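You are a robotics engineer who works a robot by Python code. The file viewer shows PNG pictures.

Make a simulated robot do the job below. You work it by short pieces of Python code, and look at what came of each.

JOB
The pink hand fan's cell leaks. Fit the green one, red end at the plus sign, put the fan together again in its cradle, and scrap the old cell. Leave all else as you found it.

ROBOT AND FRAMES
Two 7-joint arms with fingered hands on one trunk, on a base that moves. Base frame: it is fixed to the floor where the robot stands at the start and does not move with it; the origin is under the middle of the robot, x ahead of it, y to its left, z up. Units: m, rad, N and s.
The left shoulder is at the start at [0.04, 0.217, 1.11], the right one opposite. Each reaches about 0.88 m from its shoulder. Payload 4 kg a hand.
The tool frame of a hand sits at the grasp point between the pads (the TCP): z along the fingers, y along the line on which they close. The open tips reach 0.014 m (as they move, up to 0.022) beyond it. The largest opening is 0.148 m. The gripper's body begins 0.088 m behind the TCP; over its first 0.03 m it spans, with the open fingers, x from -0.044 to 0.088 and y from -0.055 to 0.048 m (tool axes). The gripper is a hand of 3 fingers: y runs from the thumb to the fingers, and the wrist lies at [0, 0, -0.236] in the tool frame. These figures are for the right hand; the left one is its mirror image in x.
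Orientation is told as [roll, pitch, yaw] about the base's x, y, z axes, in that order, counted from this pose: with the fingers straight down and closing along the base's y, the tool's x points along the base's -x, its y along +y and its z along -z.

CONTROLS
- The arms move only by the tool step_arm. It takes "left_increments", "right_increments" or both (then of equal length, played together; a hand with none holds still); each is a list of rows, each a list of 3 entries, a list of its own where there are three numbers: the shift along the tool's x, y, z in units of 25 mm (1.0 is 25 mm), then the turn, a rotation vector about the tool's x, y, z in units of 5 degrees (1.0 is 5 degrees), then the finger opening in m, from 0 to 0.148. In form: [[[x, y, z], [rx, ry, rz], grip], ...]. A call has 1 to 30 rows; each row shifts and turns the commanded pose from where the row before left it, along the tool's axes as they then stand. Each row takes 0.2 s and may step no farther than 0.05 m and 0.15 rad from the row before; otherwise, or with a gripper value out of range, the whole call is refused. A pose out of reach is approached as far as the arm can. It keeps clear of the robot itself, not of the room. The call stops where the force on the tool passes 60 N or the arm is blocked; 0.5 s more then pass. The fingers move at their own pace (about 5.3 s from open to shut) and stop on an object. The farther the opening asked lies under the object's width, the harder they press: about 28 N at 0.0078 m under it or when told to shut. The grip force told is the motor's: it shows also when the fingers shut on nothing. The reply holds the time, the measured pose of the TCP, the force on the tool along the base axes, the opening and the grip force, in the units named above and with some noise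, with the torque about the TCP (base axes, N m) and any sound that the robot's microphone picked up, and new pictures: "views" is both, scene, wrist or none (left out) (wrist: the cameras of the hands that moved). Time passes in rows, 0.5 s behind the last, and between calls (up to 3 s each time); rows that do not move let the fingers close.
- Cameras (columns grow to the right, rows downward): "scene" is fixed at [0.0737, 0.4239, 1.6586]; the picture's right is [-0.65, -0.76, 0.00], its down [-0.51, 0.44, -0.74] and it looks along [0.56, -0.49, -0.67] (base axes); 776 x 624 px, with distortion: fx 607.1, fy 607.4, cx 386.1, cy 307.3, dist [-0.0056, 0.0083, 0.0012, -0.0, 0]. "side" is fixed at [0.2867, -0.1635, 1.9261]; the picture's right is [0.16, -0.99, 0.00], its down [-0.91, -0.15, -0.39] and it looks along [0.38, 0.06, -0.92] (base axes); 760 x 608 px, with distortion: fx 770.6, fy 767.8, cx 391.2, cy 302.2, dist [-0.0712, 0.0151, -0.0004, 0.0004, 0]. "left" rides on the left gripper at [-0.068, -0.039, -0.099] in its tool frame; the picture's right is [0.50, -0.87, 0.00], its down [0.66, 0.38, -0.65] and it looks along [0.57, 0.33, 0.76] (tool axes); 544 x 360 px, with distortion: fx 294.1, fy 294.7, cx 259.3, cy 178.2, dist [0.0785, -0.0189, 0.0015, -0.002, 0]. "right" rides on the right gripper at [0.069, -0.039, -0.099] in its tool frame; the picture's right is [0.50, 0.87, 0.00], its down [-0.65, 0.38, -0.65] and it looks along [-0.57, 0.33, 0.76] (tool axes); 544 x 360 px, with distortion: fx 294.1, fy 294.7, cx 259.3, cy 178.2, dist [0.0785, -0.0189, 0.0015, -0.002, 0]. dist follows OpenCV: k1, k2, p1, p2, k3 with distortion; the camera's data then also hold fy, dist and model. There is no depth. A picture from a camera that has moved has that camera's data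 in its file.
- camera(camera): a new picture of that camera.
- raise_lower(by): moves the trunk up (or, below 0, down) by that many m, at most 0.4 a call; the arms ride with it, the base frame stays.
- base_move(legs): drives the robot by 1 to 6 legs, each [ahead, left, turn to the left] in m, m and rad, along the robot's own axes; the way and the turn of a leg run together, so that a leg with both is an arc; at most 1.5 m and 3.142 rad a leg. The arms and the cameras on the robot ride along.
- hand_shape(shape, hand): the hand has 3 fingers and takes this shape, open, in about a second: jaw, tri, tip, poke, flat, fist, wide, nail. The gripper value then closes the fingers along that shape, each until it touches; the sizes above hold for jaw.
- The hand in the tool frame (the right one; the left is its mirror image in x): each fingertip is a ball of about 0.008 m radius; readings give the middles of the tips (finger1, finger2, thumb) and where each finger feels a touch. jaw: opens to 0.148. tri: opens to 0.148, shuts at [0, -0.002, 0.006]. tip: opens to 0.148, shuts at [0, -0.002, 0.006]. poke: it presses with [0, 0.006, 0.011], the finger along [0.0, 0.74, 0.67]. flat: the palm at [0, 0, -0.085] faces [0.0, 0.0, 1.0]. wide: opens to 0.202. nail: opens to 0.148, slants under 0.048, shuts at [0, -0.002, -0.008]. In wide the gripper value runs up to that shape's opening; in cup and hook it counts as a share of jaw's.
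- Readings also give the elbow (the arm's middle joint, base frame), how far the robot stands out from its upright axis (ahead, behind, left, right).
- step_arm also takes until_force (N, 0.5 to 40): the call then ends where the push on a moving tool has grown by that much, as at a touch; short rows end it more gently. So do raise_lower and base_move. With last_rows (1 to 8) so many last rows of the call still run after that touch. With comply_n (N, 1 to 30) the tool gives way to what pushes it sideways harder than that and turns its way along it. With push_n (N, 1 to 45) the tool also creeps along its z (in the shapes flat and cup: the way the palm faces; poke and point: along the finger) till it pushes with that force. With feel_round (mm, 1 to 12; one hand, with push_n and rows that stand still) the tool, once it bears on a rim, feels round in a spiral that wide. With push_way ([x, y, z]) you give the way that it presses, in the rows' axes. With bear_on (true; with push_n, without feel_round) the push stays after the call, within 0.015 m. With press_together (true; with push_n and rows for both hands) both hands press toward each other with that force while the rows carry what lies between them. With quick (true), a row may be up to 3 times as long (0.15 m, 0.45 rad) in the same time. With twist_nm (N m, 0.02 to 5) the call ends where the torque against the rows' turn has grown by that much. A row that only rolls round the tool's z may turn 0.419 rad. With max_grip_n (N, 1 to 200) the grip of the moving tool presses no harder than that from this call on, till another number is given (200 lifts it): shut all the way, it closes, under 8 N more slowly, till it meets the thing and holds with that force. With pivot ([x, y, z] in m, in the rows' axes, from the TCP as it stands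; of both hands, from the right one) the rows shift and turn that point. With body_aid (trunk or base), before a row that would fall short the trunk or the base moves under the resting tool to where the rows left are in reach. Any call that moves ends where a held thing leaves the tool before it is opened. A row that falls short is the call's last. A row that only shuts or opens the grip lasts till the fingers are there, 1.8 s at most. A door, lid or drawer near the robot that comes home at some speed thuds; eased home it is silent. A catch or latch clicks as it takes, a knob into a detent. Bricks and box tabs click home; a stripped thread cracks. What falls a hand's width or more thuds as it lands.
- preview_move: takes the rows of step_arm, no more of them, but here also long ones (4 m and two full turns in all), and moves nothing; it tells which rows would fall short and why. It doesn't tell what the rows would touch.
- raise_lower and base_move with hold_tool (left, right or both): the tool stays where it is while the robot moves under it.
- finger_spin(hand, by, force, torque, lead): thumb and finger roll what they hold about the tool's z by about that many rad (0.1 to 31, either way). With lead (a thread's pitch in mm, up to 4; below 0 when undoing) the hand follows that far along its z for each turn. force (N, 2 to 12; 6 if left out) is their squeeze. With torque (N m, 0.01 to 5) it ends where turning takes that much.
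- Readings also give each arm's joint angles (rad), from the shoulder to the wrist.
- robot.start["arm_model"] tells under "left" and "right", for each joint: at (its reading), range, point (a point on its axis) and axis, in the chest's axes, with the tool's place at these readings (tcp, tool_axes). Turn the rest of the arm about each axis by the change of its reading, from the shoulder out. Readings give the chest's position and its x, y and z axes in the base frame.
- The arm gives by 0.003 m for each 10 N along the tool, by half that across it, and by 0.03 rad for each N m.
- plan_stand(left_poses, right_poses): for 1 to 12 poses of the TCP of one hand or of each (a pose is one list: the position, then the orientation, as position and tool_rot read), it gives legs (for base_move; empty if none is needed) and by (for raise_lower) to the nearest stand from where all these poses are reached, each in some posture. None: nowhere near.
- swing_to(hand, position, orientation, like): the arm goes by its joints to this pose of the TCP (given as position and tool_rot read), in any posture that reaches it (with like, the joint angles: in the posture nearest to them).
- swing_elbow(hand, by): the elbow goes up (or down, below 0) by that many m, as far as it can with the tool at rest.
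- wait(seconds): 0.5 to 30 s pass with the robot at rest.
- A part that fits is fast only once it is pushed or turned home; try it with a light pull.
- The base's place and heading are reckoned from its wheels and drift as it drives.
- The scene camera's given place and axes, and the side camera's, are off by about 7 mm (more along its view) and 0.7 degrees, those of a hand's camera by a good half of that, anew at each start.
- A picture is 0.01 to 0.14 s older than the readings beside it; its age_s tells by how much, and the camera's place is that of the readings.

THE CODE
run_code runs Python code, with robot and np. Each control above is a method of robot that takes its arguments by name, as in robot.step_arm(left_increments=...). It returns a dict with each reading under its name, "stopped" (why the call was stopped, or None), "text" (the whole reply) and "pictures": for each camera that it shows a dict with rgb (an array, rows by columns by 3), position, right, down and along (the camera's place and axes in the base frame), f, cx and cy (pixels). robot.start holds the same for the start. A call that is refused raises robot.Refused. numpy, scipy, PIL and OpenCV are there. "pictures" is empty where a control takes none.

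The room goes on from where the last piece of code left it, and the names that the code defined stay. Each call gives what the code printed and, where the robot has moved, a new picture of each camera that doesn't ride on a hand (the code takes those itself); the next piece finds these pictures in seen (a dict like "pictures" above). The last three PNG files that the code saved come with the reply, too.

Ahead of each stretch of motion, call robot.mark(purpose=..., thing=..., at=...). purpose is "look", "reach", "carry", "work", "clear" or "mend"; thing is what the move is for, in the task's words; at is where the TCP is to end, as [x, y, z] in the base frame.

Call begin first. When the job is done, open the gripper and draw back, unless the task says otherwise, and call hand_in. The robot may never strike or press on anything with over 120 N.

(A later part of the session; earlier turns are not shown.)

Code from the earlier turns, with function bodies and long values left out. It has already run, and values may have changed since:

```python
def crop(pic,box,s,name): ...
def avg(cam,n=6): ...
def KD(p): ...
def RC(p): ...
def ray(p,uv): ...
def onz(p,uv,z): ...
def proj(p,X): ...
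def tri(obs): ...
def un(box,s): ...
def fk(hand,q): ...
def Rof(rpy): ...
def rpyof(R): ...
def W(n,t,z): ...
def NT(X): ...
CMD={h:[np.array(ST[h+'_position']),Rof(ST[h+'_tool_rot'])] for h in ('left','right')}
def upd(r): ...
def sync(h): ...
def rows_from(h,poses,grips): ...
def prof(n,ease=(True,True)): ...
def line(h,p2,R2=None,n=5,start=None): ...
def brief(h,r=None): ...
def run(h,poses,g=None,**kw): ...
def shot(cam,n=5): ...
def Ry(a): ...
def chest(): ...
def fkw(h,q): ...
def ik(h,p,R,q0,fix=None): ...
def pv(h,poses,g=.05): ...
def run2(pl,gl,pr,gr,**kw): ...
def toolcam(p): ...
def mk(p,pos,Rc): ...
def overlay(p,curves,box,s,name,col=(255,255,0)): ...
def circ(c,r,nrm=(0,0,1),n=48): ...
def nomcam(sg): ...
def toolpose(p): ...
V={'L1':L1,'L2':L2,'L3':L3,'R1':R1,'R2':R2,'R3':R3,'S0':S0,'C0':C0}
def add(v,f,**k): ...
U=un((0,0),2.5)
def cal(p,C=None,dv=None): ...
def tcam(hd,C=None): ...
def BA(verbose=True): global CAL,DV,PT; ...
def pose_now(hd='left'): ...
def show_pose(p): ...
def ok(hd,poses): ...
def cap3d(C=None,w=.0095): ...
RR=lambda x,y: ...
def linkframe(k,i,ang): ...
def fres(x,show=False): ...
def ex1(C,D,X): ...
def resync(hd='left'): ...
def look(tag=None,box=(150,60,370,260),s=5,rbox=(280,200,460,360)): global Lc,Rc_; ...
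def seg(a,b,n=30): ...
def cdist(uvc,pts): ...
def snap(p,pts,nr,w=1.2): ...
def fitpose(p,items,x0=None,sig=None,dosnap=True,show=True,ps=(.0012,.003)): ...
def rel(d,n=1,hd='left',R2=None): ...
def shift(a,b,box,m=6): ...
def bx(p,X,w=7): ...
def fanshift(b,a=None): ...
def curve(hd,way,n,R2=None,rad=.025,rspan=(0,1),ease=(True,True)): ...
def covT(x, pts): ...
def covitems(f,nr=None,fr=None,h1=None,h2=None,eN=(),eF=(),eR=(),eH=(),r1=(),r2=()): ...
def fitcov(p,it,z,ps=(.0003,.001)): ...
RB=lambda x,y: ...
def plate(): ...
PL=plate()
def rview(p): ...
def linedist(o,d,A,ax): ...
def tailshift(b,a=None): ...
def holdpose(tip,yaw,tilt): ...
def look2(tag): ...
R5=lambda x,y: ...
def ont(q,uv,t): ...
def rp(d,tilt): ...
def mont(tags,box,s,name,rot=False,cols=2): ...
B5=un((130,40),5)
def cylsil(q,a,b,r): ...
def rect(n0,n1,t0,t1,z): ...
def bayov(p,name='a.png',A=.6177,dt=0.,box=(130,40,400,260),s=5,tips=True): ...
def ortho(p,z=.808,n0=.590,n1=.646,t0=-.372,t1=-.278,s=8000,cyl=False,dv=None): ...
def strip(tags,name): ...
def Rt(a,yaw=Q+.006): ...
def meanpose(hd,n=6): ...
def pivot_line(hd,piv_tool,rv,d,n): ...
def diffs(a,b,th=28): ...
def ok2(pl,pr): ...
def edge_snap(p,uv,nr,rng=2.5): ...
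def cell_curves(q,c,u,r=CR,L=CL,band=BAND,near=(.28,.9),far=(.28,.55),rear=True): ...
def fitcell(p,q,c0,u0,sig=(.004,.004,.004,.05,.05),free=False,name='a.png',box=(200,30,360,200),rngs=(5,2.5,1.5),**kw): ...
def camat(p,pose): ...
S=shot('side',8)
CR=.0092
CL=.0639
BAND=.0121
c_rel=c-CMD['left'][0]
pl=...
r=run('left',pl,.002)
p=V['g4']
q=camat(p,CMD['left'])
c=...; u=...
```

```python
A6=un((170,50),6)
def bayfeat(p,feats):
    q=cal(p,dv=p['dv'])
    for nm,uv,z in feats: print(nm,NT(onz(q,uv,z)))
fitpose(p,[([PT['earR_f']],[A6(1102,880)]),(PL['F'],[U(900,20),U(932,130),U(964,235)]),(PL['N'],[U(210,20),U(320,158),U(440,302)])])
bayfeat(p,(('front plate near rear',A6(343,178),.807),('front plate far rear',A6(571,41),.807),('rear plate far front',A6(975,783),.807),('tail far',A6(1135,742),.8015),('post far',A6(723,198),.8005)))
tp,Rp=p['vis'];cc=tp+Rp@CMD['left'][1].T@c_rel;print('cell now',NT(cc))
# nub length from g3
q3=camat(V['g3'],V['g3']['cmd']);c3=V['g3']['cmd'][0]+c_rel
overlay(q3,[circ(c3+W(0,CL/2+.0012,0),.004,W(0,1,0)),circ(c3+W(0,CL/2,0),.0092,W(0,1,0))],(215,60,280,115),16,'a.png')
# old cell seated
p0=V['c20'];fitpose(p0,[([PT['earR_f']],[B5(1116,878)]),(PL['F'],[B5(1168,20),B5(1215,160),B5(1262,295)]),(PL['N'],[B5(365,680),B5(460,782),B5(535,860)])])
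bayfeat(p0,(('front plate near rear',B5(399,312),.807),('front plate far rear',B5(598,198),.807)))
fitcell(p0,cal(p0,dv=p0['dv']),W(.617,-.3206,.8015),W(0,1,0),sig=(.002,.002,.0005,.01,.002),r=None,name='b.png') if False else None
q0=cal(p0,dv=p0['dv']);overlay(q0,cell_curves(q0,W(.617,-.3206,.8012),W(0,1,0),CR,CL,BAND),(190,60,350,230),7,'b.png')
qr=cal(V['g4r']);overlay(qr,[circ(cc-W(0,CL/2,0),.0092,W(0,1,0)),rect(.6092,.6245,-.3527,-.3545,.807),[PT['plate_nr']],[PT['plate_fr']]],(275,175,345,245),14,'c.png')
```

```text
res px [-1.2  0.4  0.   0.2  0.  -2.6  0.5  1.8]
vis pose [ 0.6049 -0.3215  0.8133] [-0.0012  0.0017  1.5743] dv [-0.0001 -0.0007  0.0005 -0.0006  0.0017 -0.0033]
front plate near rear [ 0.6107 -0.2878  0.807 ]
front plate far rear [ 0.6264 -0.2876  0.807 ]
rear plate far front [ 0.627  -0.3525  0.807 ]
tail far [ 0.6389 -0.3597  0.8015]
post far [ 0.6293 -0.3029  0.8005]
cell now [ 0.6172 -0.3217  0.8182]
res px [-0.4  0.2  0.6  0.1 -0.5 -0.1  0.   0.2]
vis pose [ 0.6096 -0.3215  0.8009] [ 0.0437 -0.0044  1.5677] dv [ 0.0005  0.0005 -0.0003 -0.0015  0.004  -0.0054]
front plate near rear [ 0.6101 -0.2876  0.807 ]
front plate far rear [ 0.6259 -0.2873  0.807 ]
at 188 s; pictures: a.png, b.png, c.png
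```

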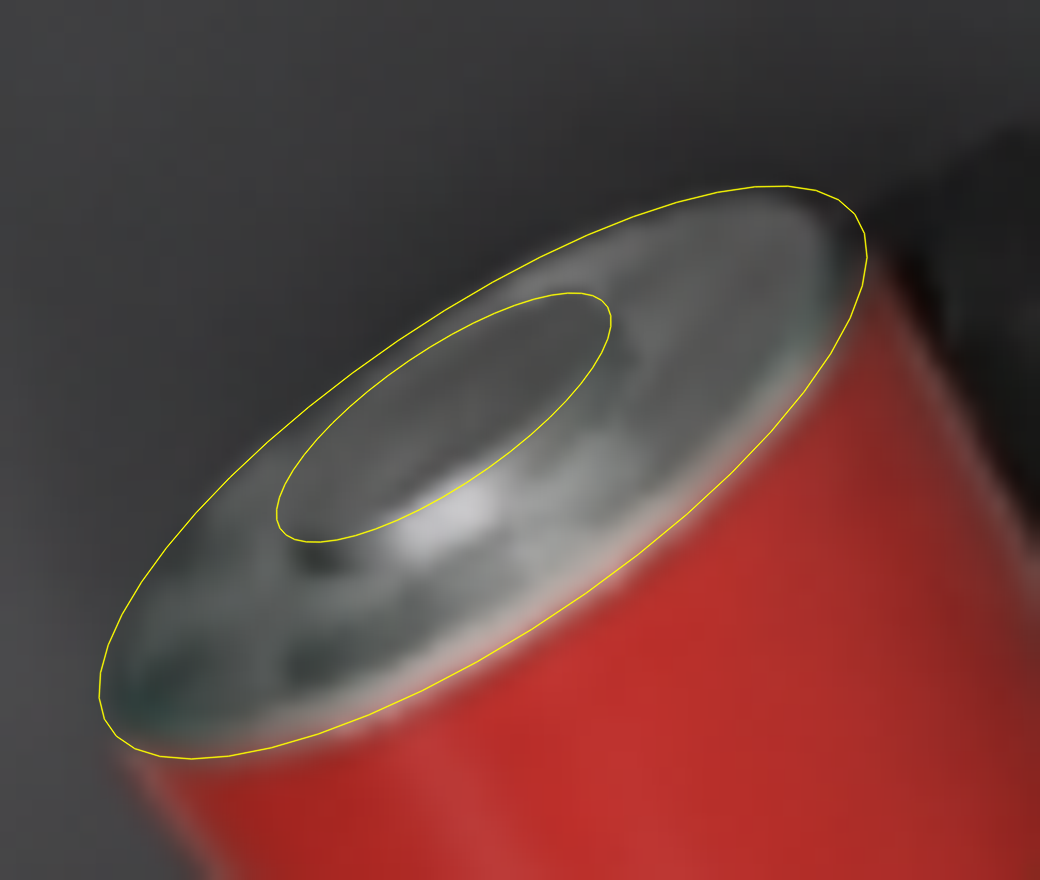

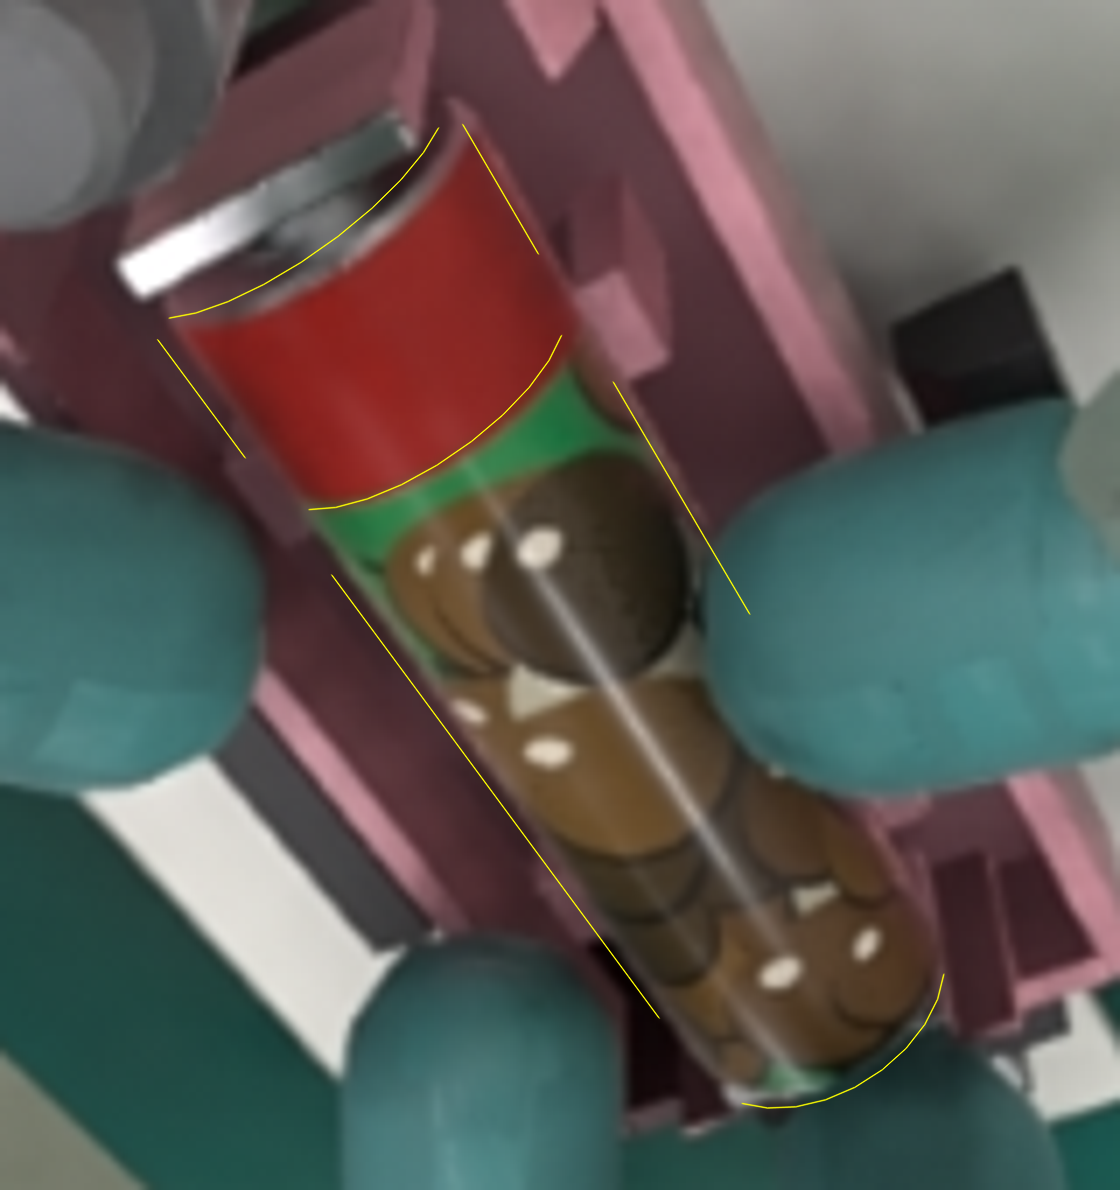

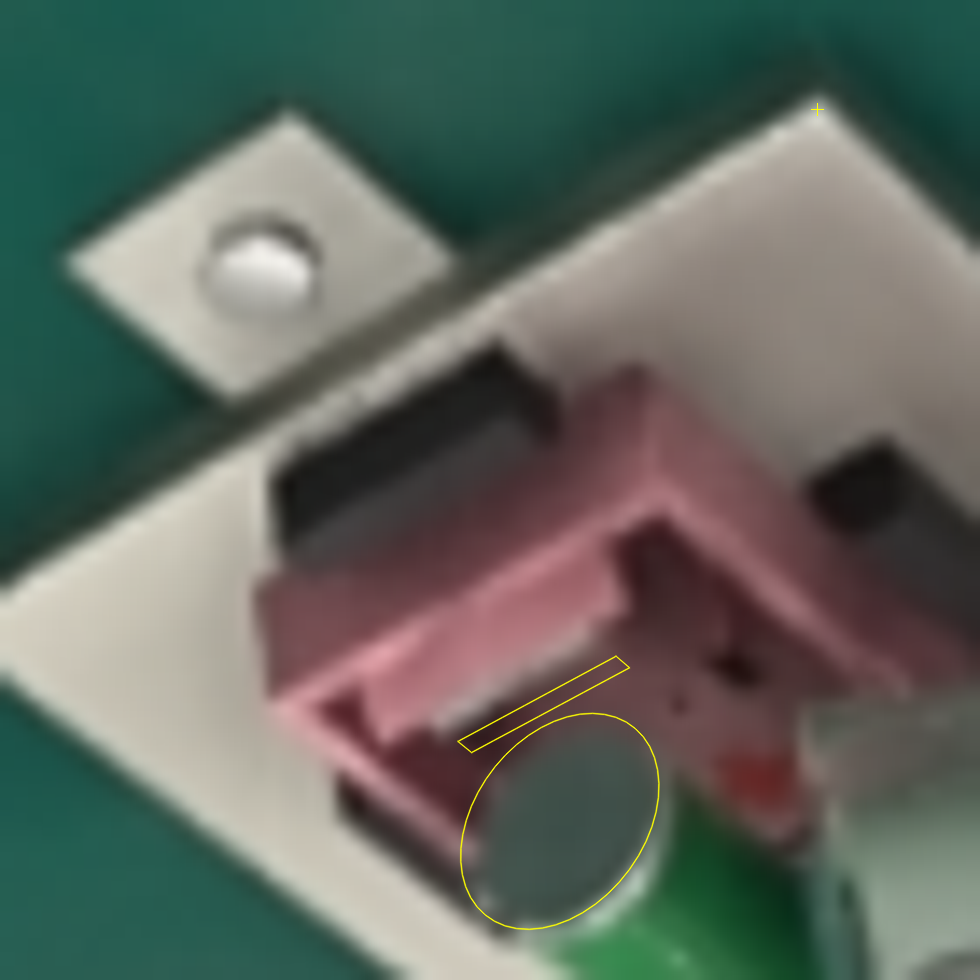

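```python
C14=un((275,175),14);pr_=V['g4r']
crop(V['g1r'],(305,215,375,285),14,'a.png');crop(V['g1r'],(385,235,435,285),14,'b.png')
crop(V['g1r'],(260,175,345,245),12,'c.png')
print(shift(V['g1r'],V['g4r'],(275,178,305,205)))
```

```text
(array([0.19, 0.2 ]), 0.98)
at 188 s; pictures: a.png, b.png, c.png
```

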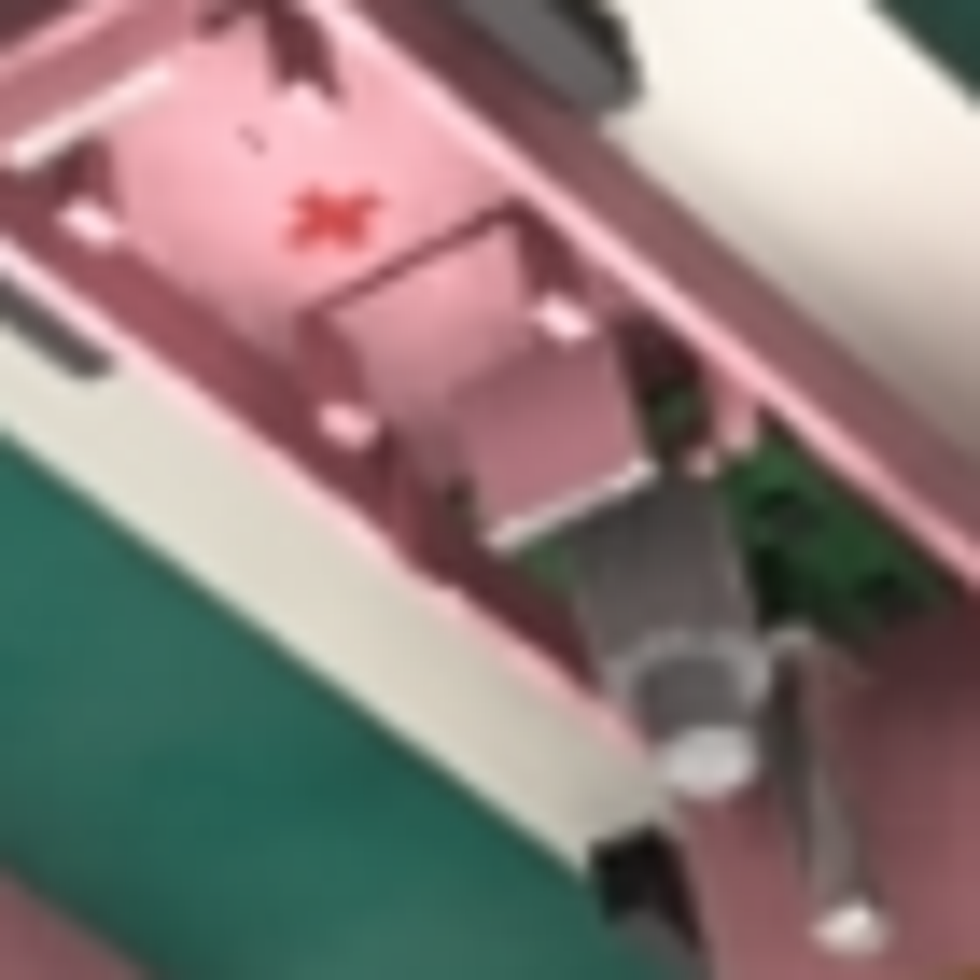

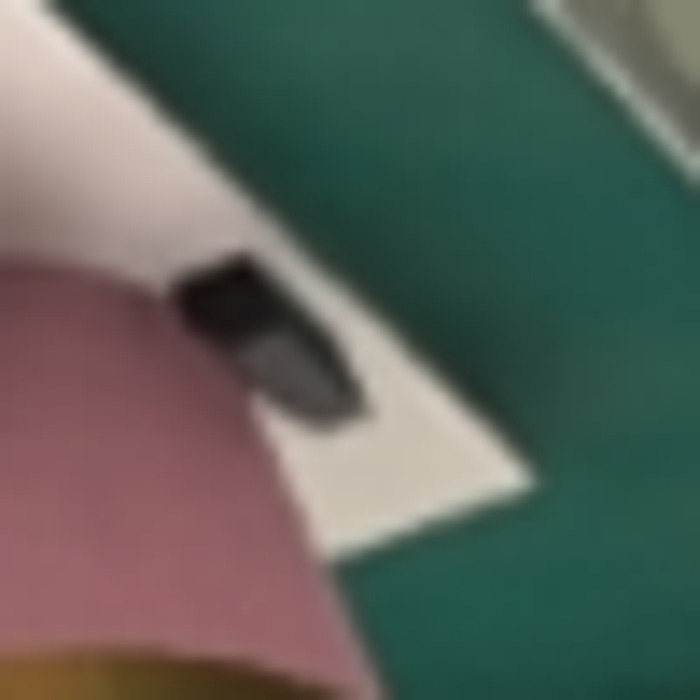

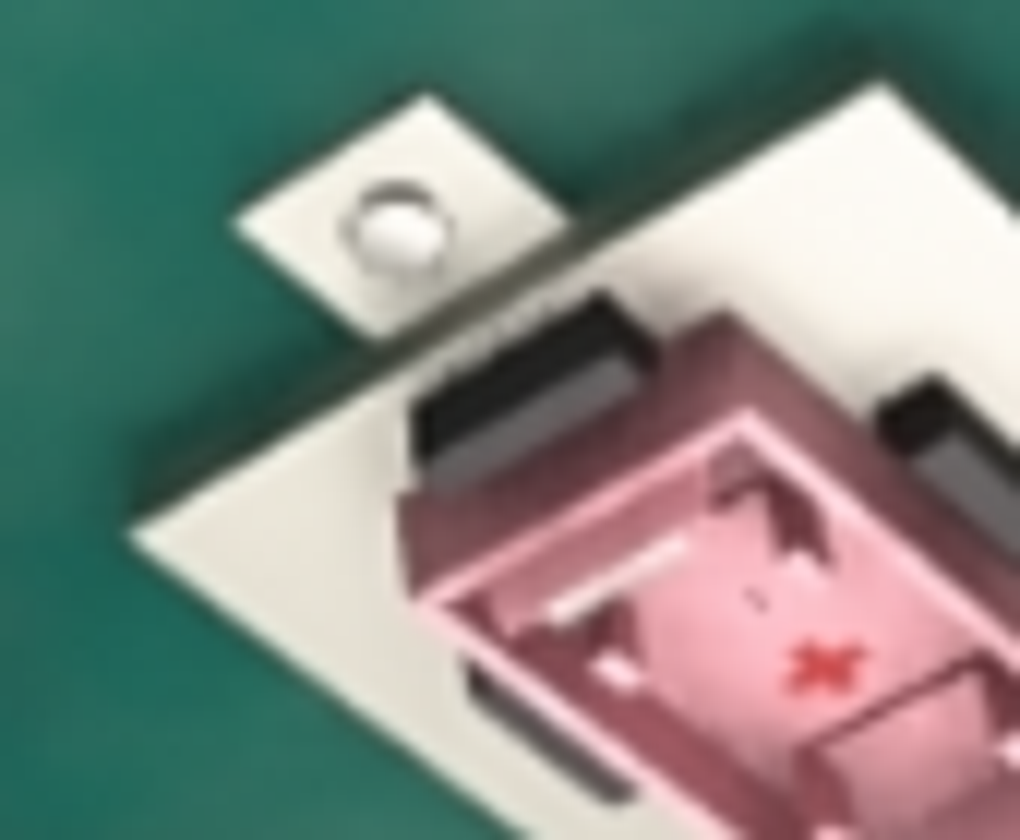

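```python
ra=un((305,215),14);rb=un((385,235),14);rc=un((260,175),12)
pR=V['g1r']
fitpose(pR,[([PT['plate_nr']],[rc(882,78)]),([PT['plate_fr']],[rc(124,537)]),([PT['earR_n']],[rc(427,90)]),([PT['earR_f']],[rc(229,222)]),([PT['plate_nl']],[rb(541,486)])])
qR=cal(pR,dv=pR['dv']);qL=cal(p,dv=p['dv']);q21=cal(V['c21'],dv=V['c21']['dv']);qS=cal(S);sb=un((480,380),7)
for nm,obs in (('front plate mid',[(qL,A6(450,97)),(qR,ra(572,505)),(qS,sb(733,492))]),
               ('rear plate far end',[(qL,A6(979,792)),(qR,rc(550,620)),(qS,sb(1060,563))]),
               ('rear plate near end',[(q21,B5(995,714)),(qR,rc(690,540)),(qS,sb(1040,635))]),
               ('far front post',[(qL,A6(723,198)),(qR,ra(347,423)),(qS,sb(809,477))]),
               ('tail far',[(qL,A6(1135,742)),(qR,rc(412,603))]),
               ('plus',[(q21,B5(912,246)),(qR,ra(333,220)),(qS,sb(843,542))]),
               ('button',[(qL,U(542,112)),(qR,ra(706,763)),(qS,sb(687,455))]),
               ('shaft',[(qR,ra(852,929)),(qS,sb(599,412))])):
    X,e=tri(obs);print(nm,NT(X),e)
overlay(qR,[circ(cc-W(0,CL/2,0),.0092,W(0,1,0))],(295,210,335,250),20,'a.png')
qR4=mk(V['g4r'],qR['position'],RC(qR));overlay(qR4,cylsil(qR4,cc+W(0,CL/2,0),cc-W(0,CL/2,0),.0092),(295,215,355,275),16,'a.png')
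```

```text
res px [-0.2  0.3  0.4  0.1 -0.2  0.2  0.3 -0.5 -0.1 -0.2]
vis pose [ 0.5397 -0.5185  0.9246] [-0.013   0.0006  0.3029] dv [ 0.0013  0.0018 -0.0008 -0.0004  0.0007  0.0012]
front plate mid [ 0.6179 -0.2873  0.8049] [array([-1.4,  0.2]), array([-0.5,  0.1]), array([-0.1,  0. ])]
rear plate far end [ 0.6264 -0.3553  0.8056] [array([-0.3,  0.7]), array([-0.4, -0. ]), array([-0.3, -0. ])]
rear plate near end [ 0.6099 -0.3552  0.8055] [array([1.5, 0.2]), array([0.1, 0. ]), array([-0.3,  0.3])]
far front post [ 0.6286 -0.3028  0.7997] [array([-1.9, -0.1]), array([-0.1, -0.1]), array([ 0.3, -0.4])]
tail far [ 0.6383 -0.3604  0.8005] [array([-1.3, -0.1]), array([-0.5,  0.2])]
plus [ 0.6195 -0.3144  0.7895] [array([1.5, 0.4]), array([ 0.3, -0.1]), array([-0.2,  0. ])]
button [ 0.6178 -0.2733  0.8226] [array([-1.6,  1.1]), array([-0.2, -0.2]), array([-0. , -0.3])]
shaft [ 0.6179 -0.253   0.8288] [array([-0.2,  0.1]), array([-0.1,  0.2])]
at 188 s; pictures: a.png
```

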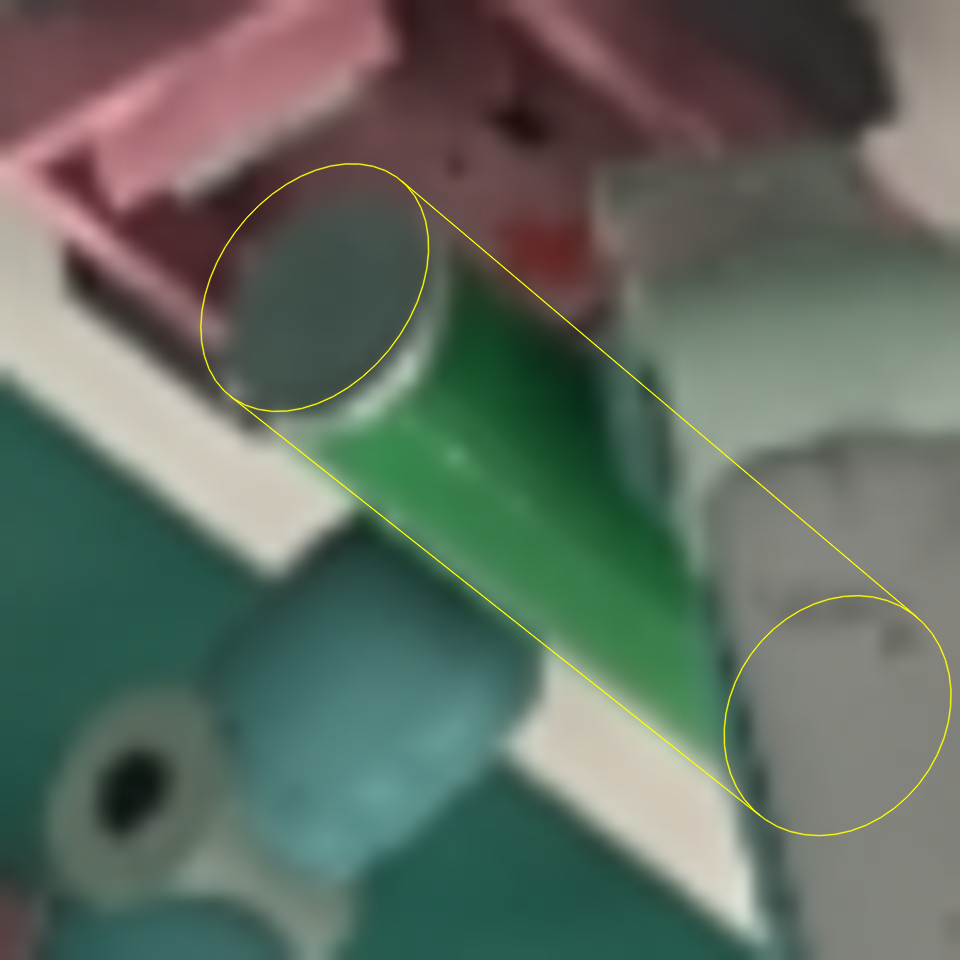

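```python
pl=[(W(.6049,-.3212,.8130),Rt(0)),(W(.6052,-.3213,.8100),Rt(0)),(W(.6052,-.3215,.8068),Rt(0)),(W(.6052,-.3219,.8040),Rt(0)),(W(.6052,-.3219,.8020),Rt(0)),(W(.6052,-.3219,.8008),Rt(0))]
r=run('left',pl,.002)
print(r['left_fingertips'])
look('g5');crop(Lc,(170,50,390,240),6,'a.png')
```

```text
left t 189.6 ntz [ 0.6052 -0.3232  0.803 ] cmd [ 0.6052 -0.3219  0.8008] rot [0.002, 0.003, 1.39] F [ 0.  -0.2  0.9] M [ 0.   -0.02  0.02] w 0.0254 gf 7.7 stop None
    {'left_touch': [None, None, [0.0001, -0.0228, -0.0089]], "left joints allow a turn about the tool's z of": [4.363, -2.094]}
[[-0.0059, 0.0017, -0.0089], [0.0059, 0.002, -0.0104], [-0.0006, -0.0282, -0.0093]]
pose [ 0.6061 -0.3221  0.8022] [0.0007 0.0023 1.5765] cmd [ 0.6052 -0.3219  0.8008]
tips [[-0.0059, 0.0017, -0.0089], [0.0059, 0.002, -0.0104], [-0.0006, -0.0282, -0.0093]]
at 190 s; pictures: scene, side, b.png, a.png
```

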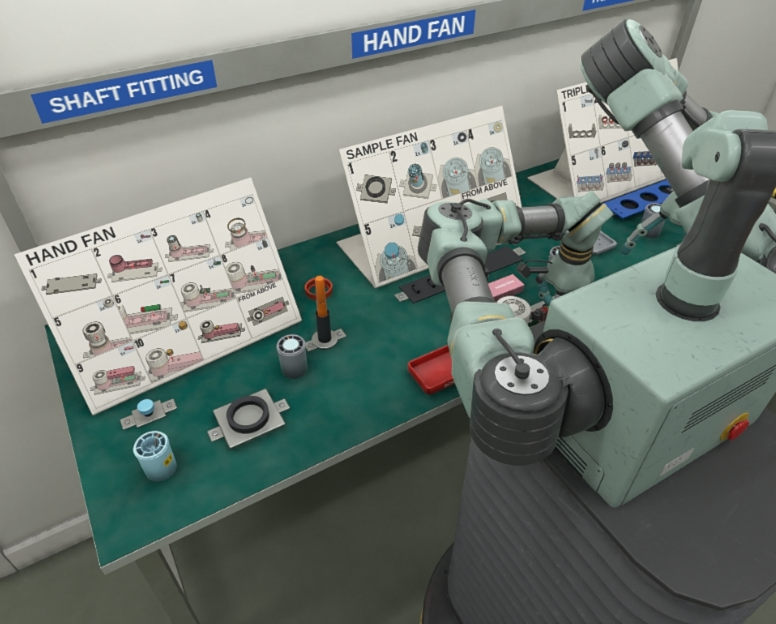

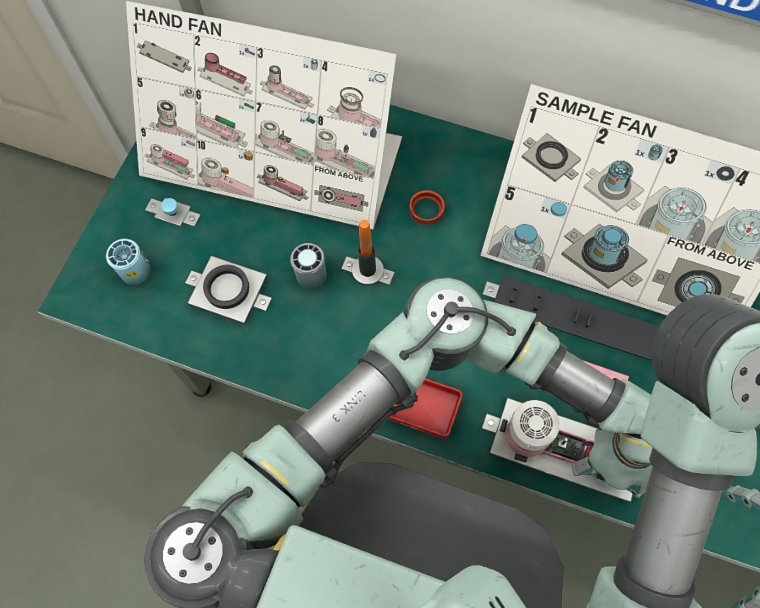

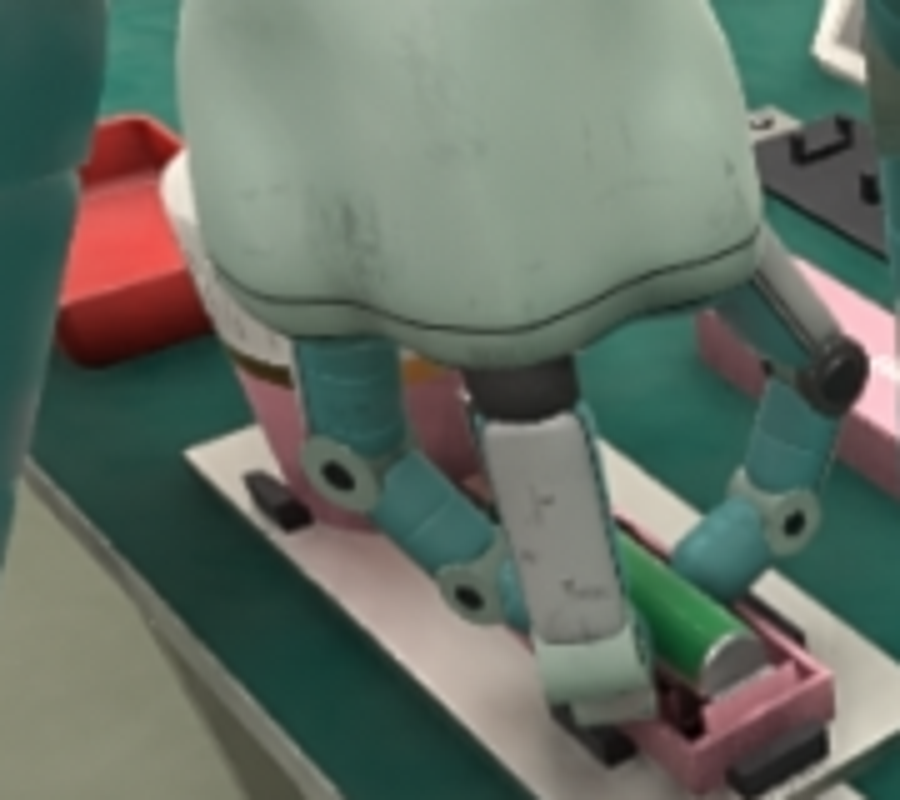

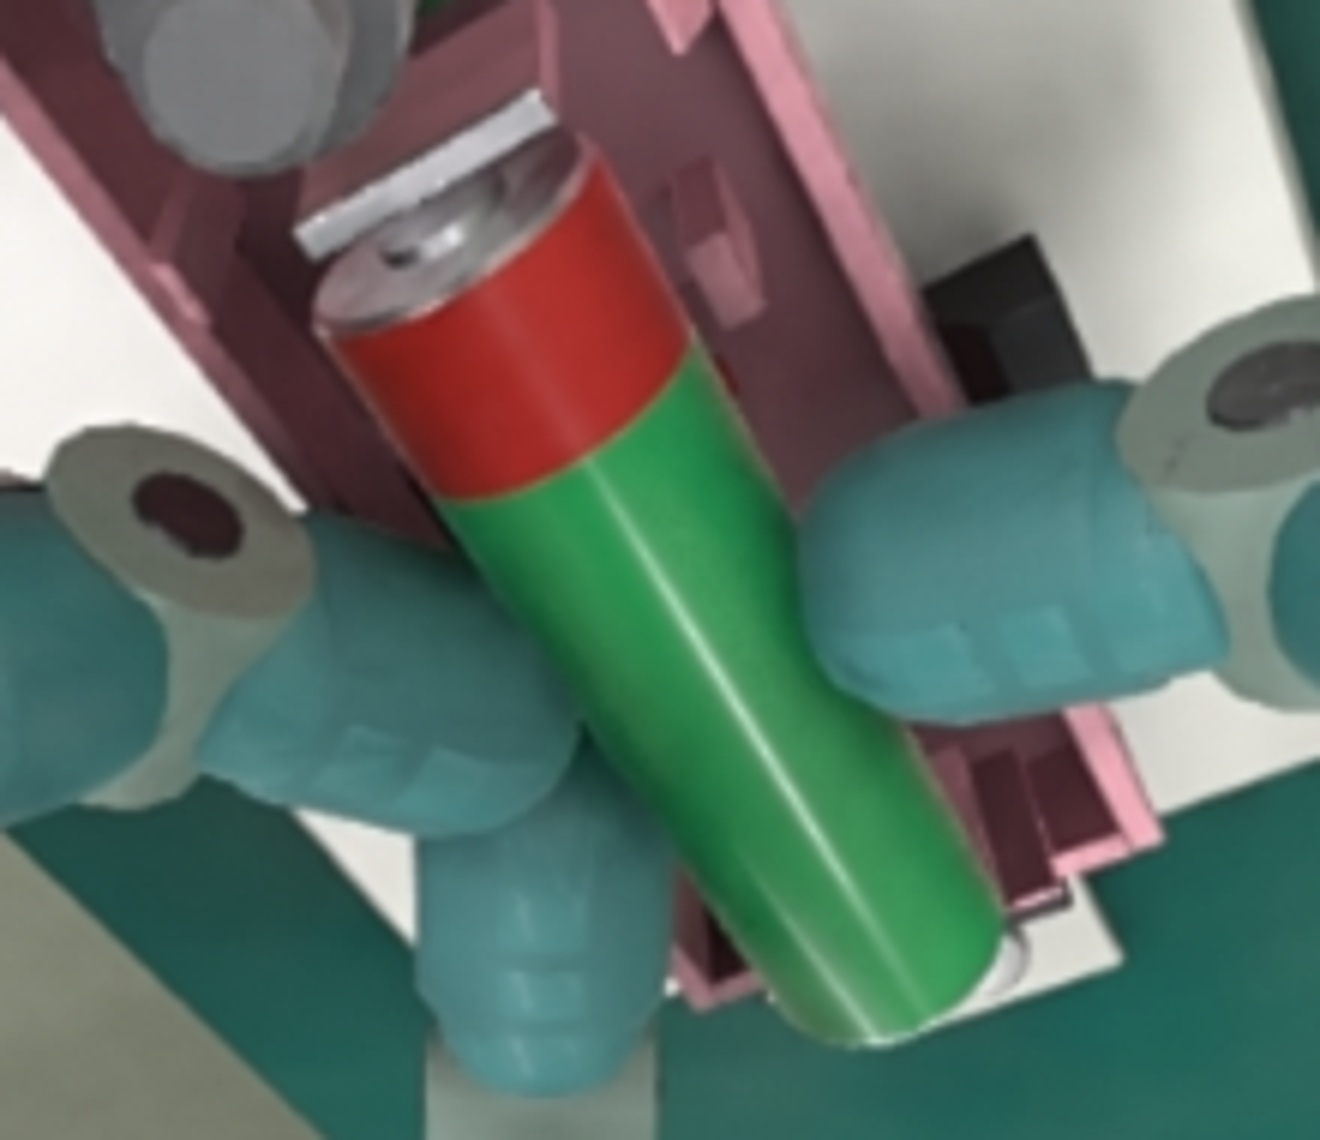

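```python
robot.mark(purpose='clear',thing='green cell',at=list(W(.587,-.3219,.818)))
r=run('left',[tuple(CMD['left'])],.048)
robot.mark(purpose='reach',thing='green cell',at=list(W(.587,-.3219,.812)))
r=run('left',ok('left',curve('left',[W(.6052,-.3219,.820),W(.5870,-.3219,.819)],6,None,rad=.008)),.048)
print(r['left_fingertips'])
look('g6');crop(Lc,(190,10,430,210),5.5,'a.png')
```

```text
left t 190.6 ntz [ 0.6061 -0.3229  0.8018] cmd [ 0.6052 -0.3219  0.8008] rot [0.002, 0.001, 1.39] F [-0.5  0.7 -0.3] M [-0.   -0.04  0.01] w 0.0485 gf 0.0 stop None
    {'left_mean force': [-0.33, -0.43, 0.39], 'right_mean force': [0.01, 0.12, 0.29], "left joints allow a turn about the tool's z of": [4.363, -2.094]}
left t 192.2 ntz [ 0.5876 -0.3237  0.8204] cmd [ 0.587  -0.3219  0.819 ] rot [0.0, 0.002, 1.39] F [0.5 0.1 0.4] M [0.   0.04 0.  ] w 0.0483 gf 0.0 stop None
    {"left joints allow a turn about the tool's z of": [4.363, -2.094]}
[[-0.028, 0.0163, -0.008], [0.0269, 0.016, -0.008], [0.0002, -0.0325, -0.0082]]
pose [ 0.5864 -0.3233  0.8193] [0.0017 0.0008 1.5775] cmd [ 0.587  -0.3219  0.819 ]
tips [[-0.028, 0.0163, -0.008], [0.0269, 0.016, -0.008], [0.0002, -0.0325, -0.0082]]
at 192 s; pictures: scene, side, b.png, a.png
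```

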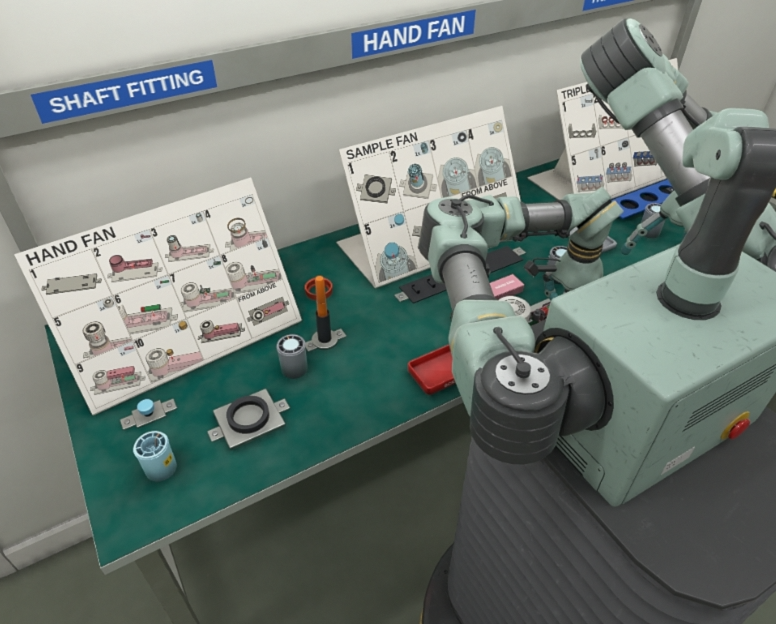

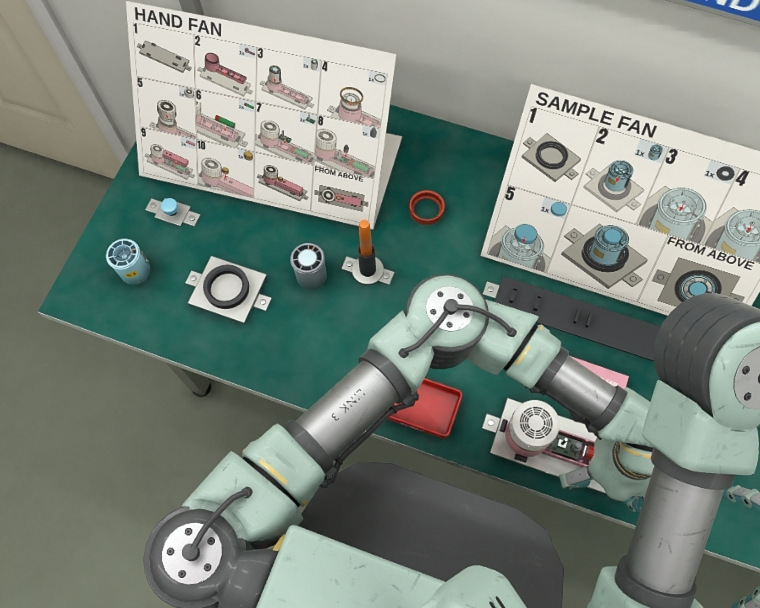

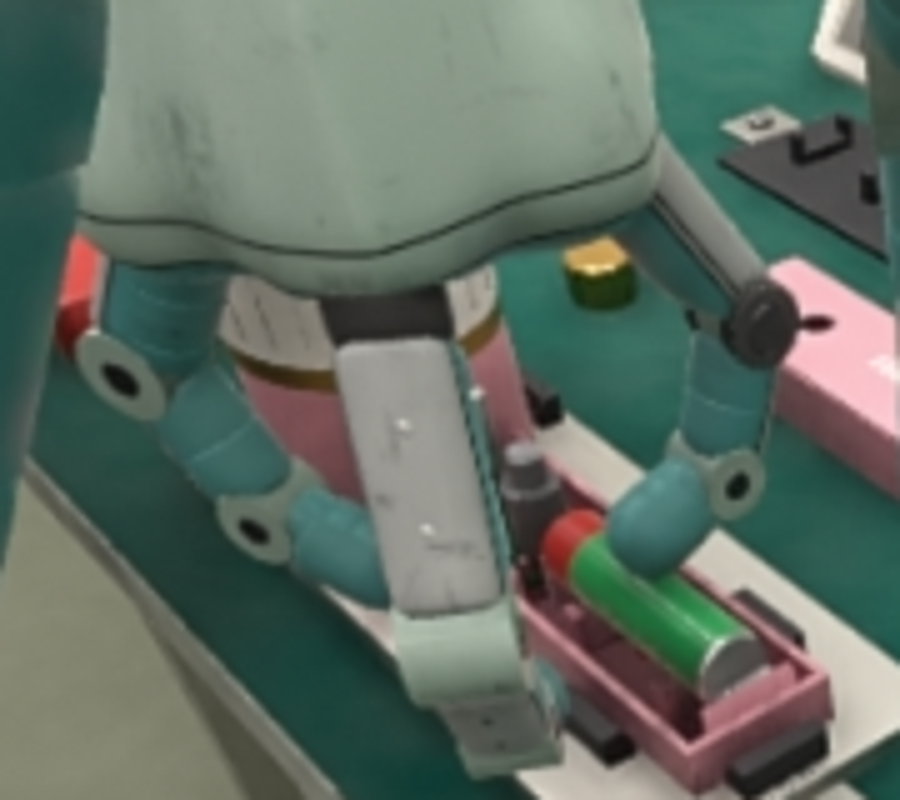

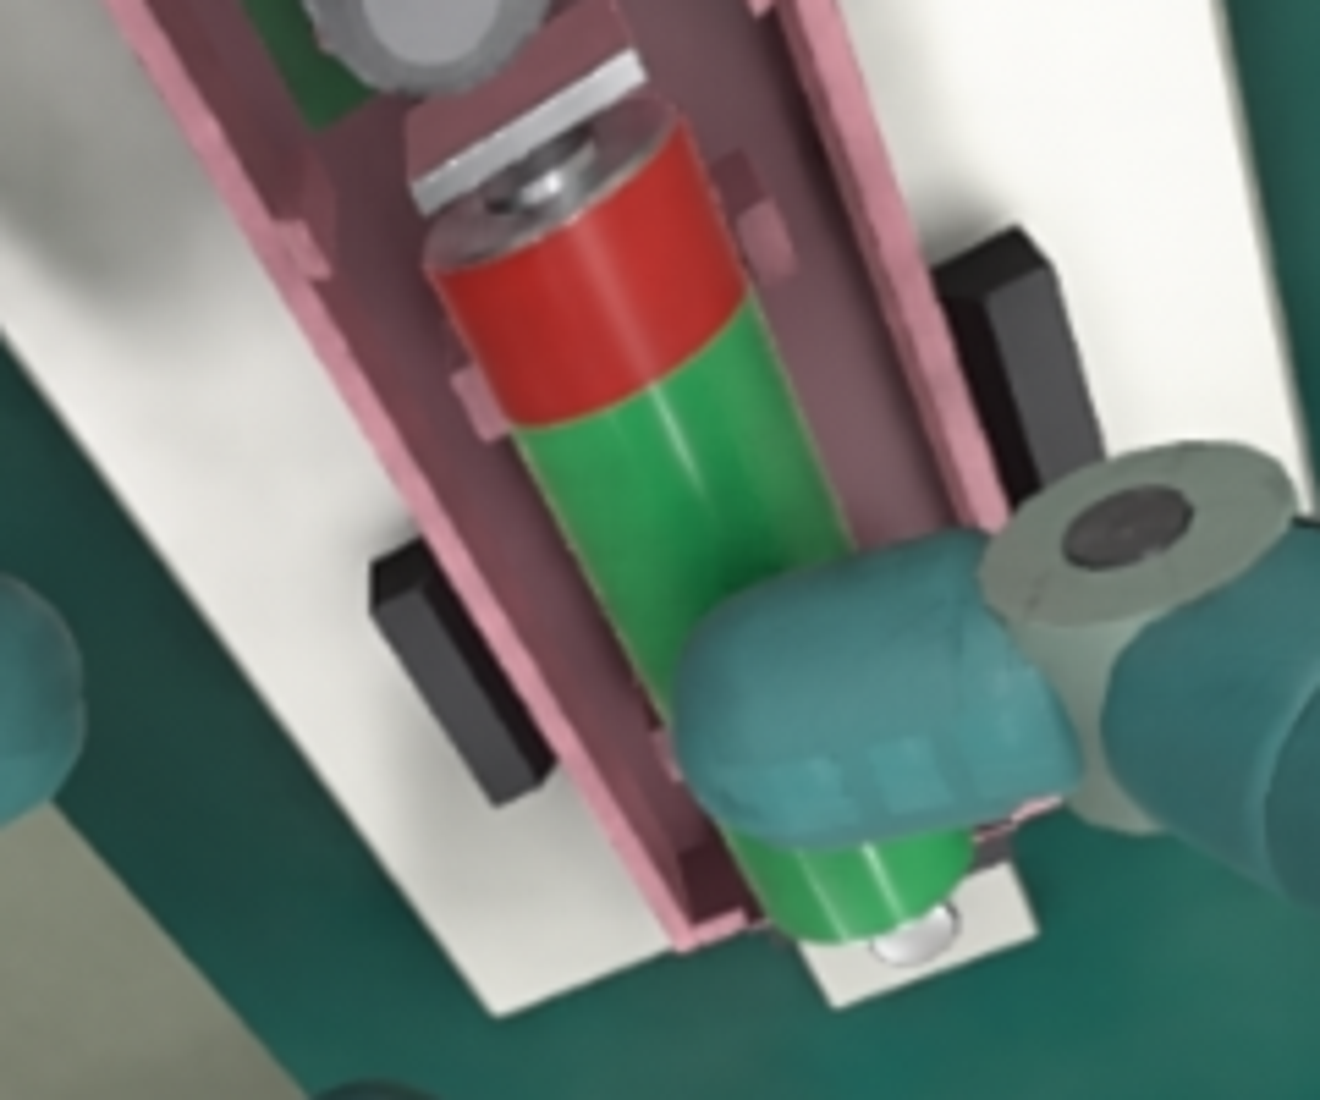

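```python
robot.mark(purpose='work',thing='green cell',at=list(W(.5875,-.3219,.805)))
r=run('left',line('left',W(.5878,-.3212,.7975),None,7),.048)
print(r['left_fingertips'])
look('g7');crop(Lc,(190,10,430,210),5.5,'a.png')
```

```text
left t 193.9 ntz [ 0.5898 -0.3225  0.8055] cmd [ 0.5878 -0.3212  0.7975] rot [-0.019, 0.007, 1.392] F [ 2.1  2.1 20.4] M [-0.03 -0.6   0.07] w 0.0482 gf 0.2 stop None
    {'left_touch': [None, None, [-0.0011, -0.0296, -0.0031]], "left joints allow a turn about the tool's z of": [4.363, -2.094], 'heard': 'snap'}
[[-0.028, 0.0163, -0.008], [0.0269, 0.016, -0.008], [0.0001, -0.0301, -0.0107]]
pose [ 0.5895 -0.3226  0.8051] [-0.0188  0.0068  1.5798] cmd [ 0.5878 -0.3212  0.7975]
tips [[-0.028, 0.0163, -0.008], [0.0269, 0.016, -0.008], [0.0001, -0.0301, -0.0107]]
at 194 s; pictures: scene, side, b.png, a.png
```

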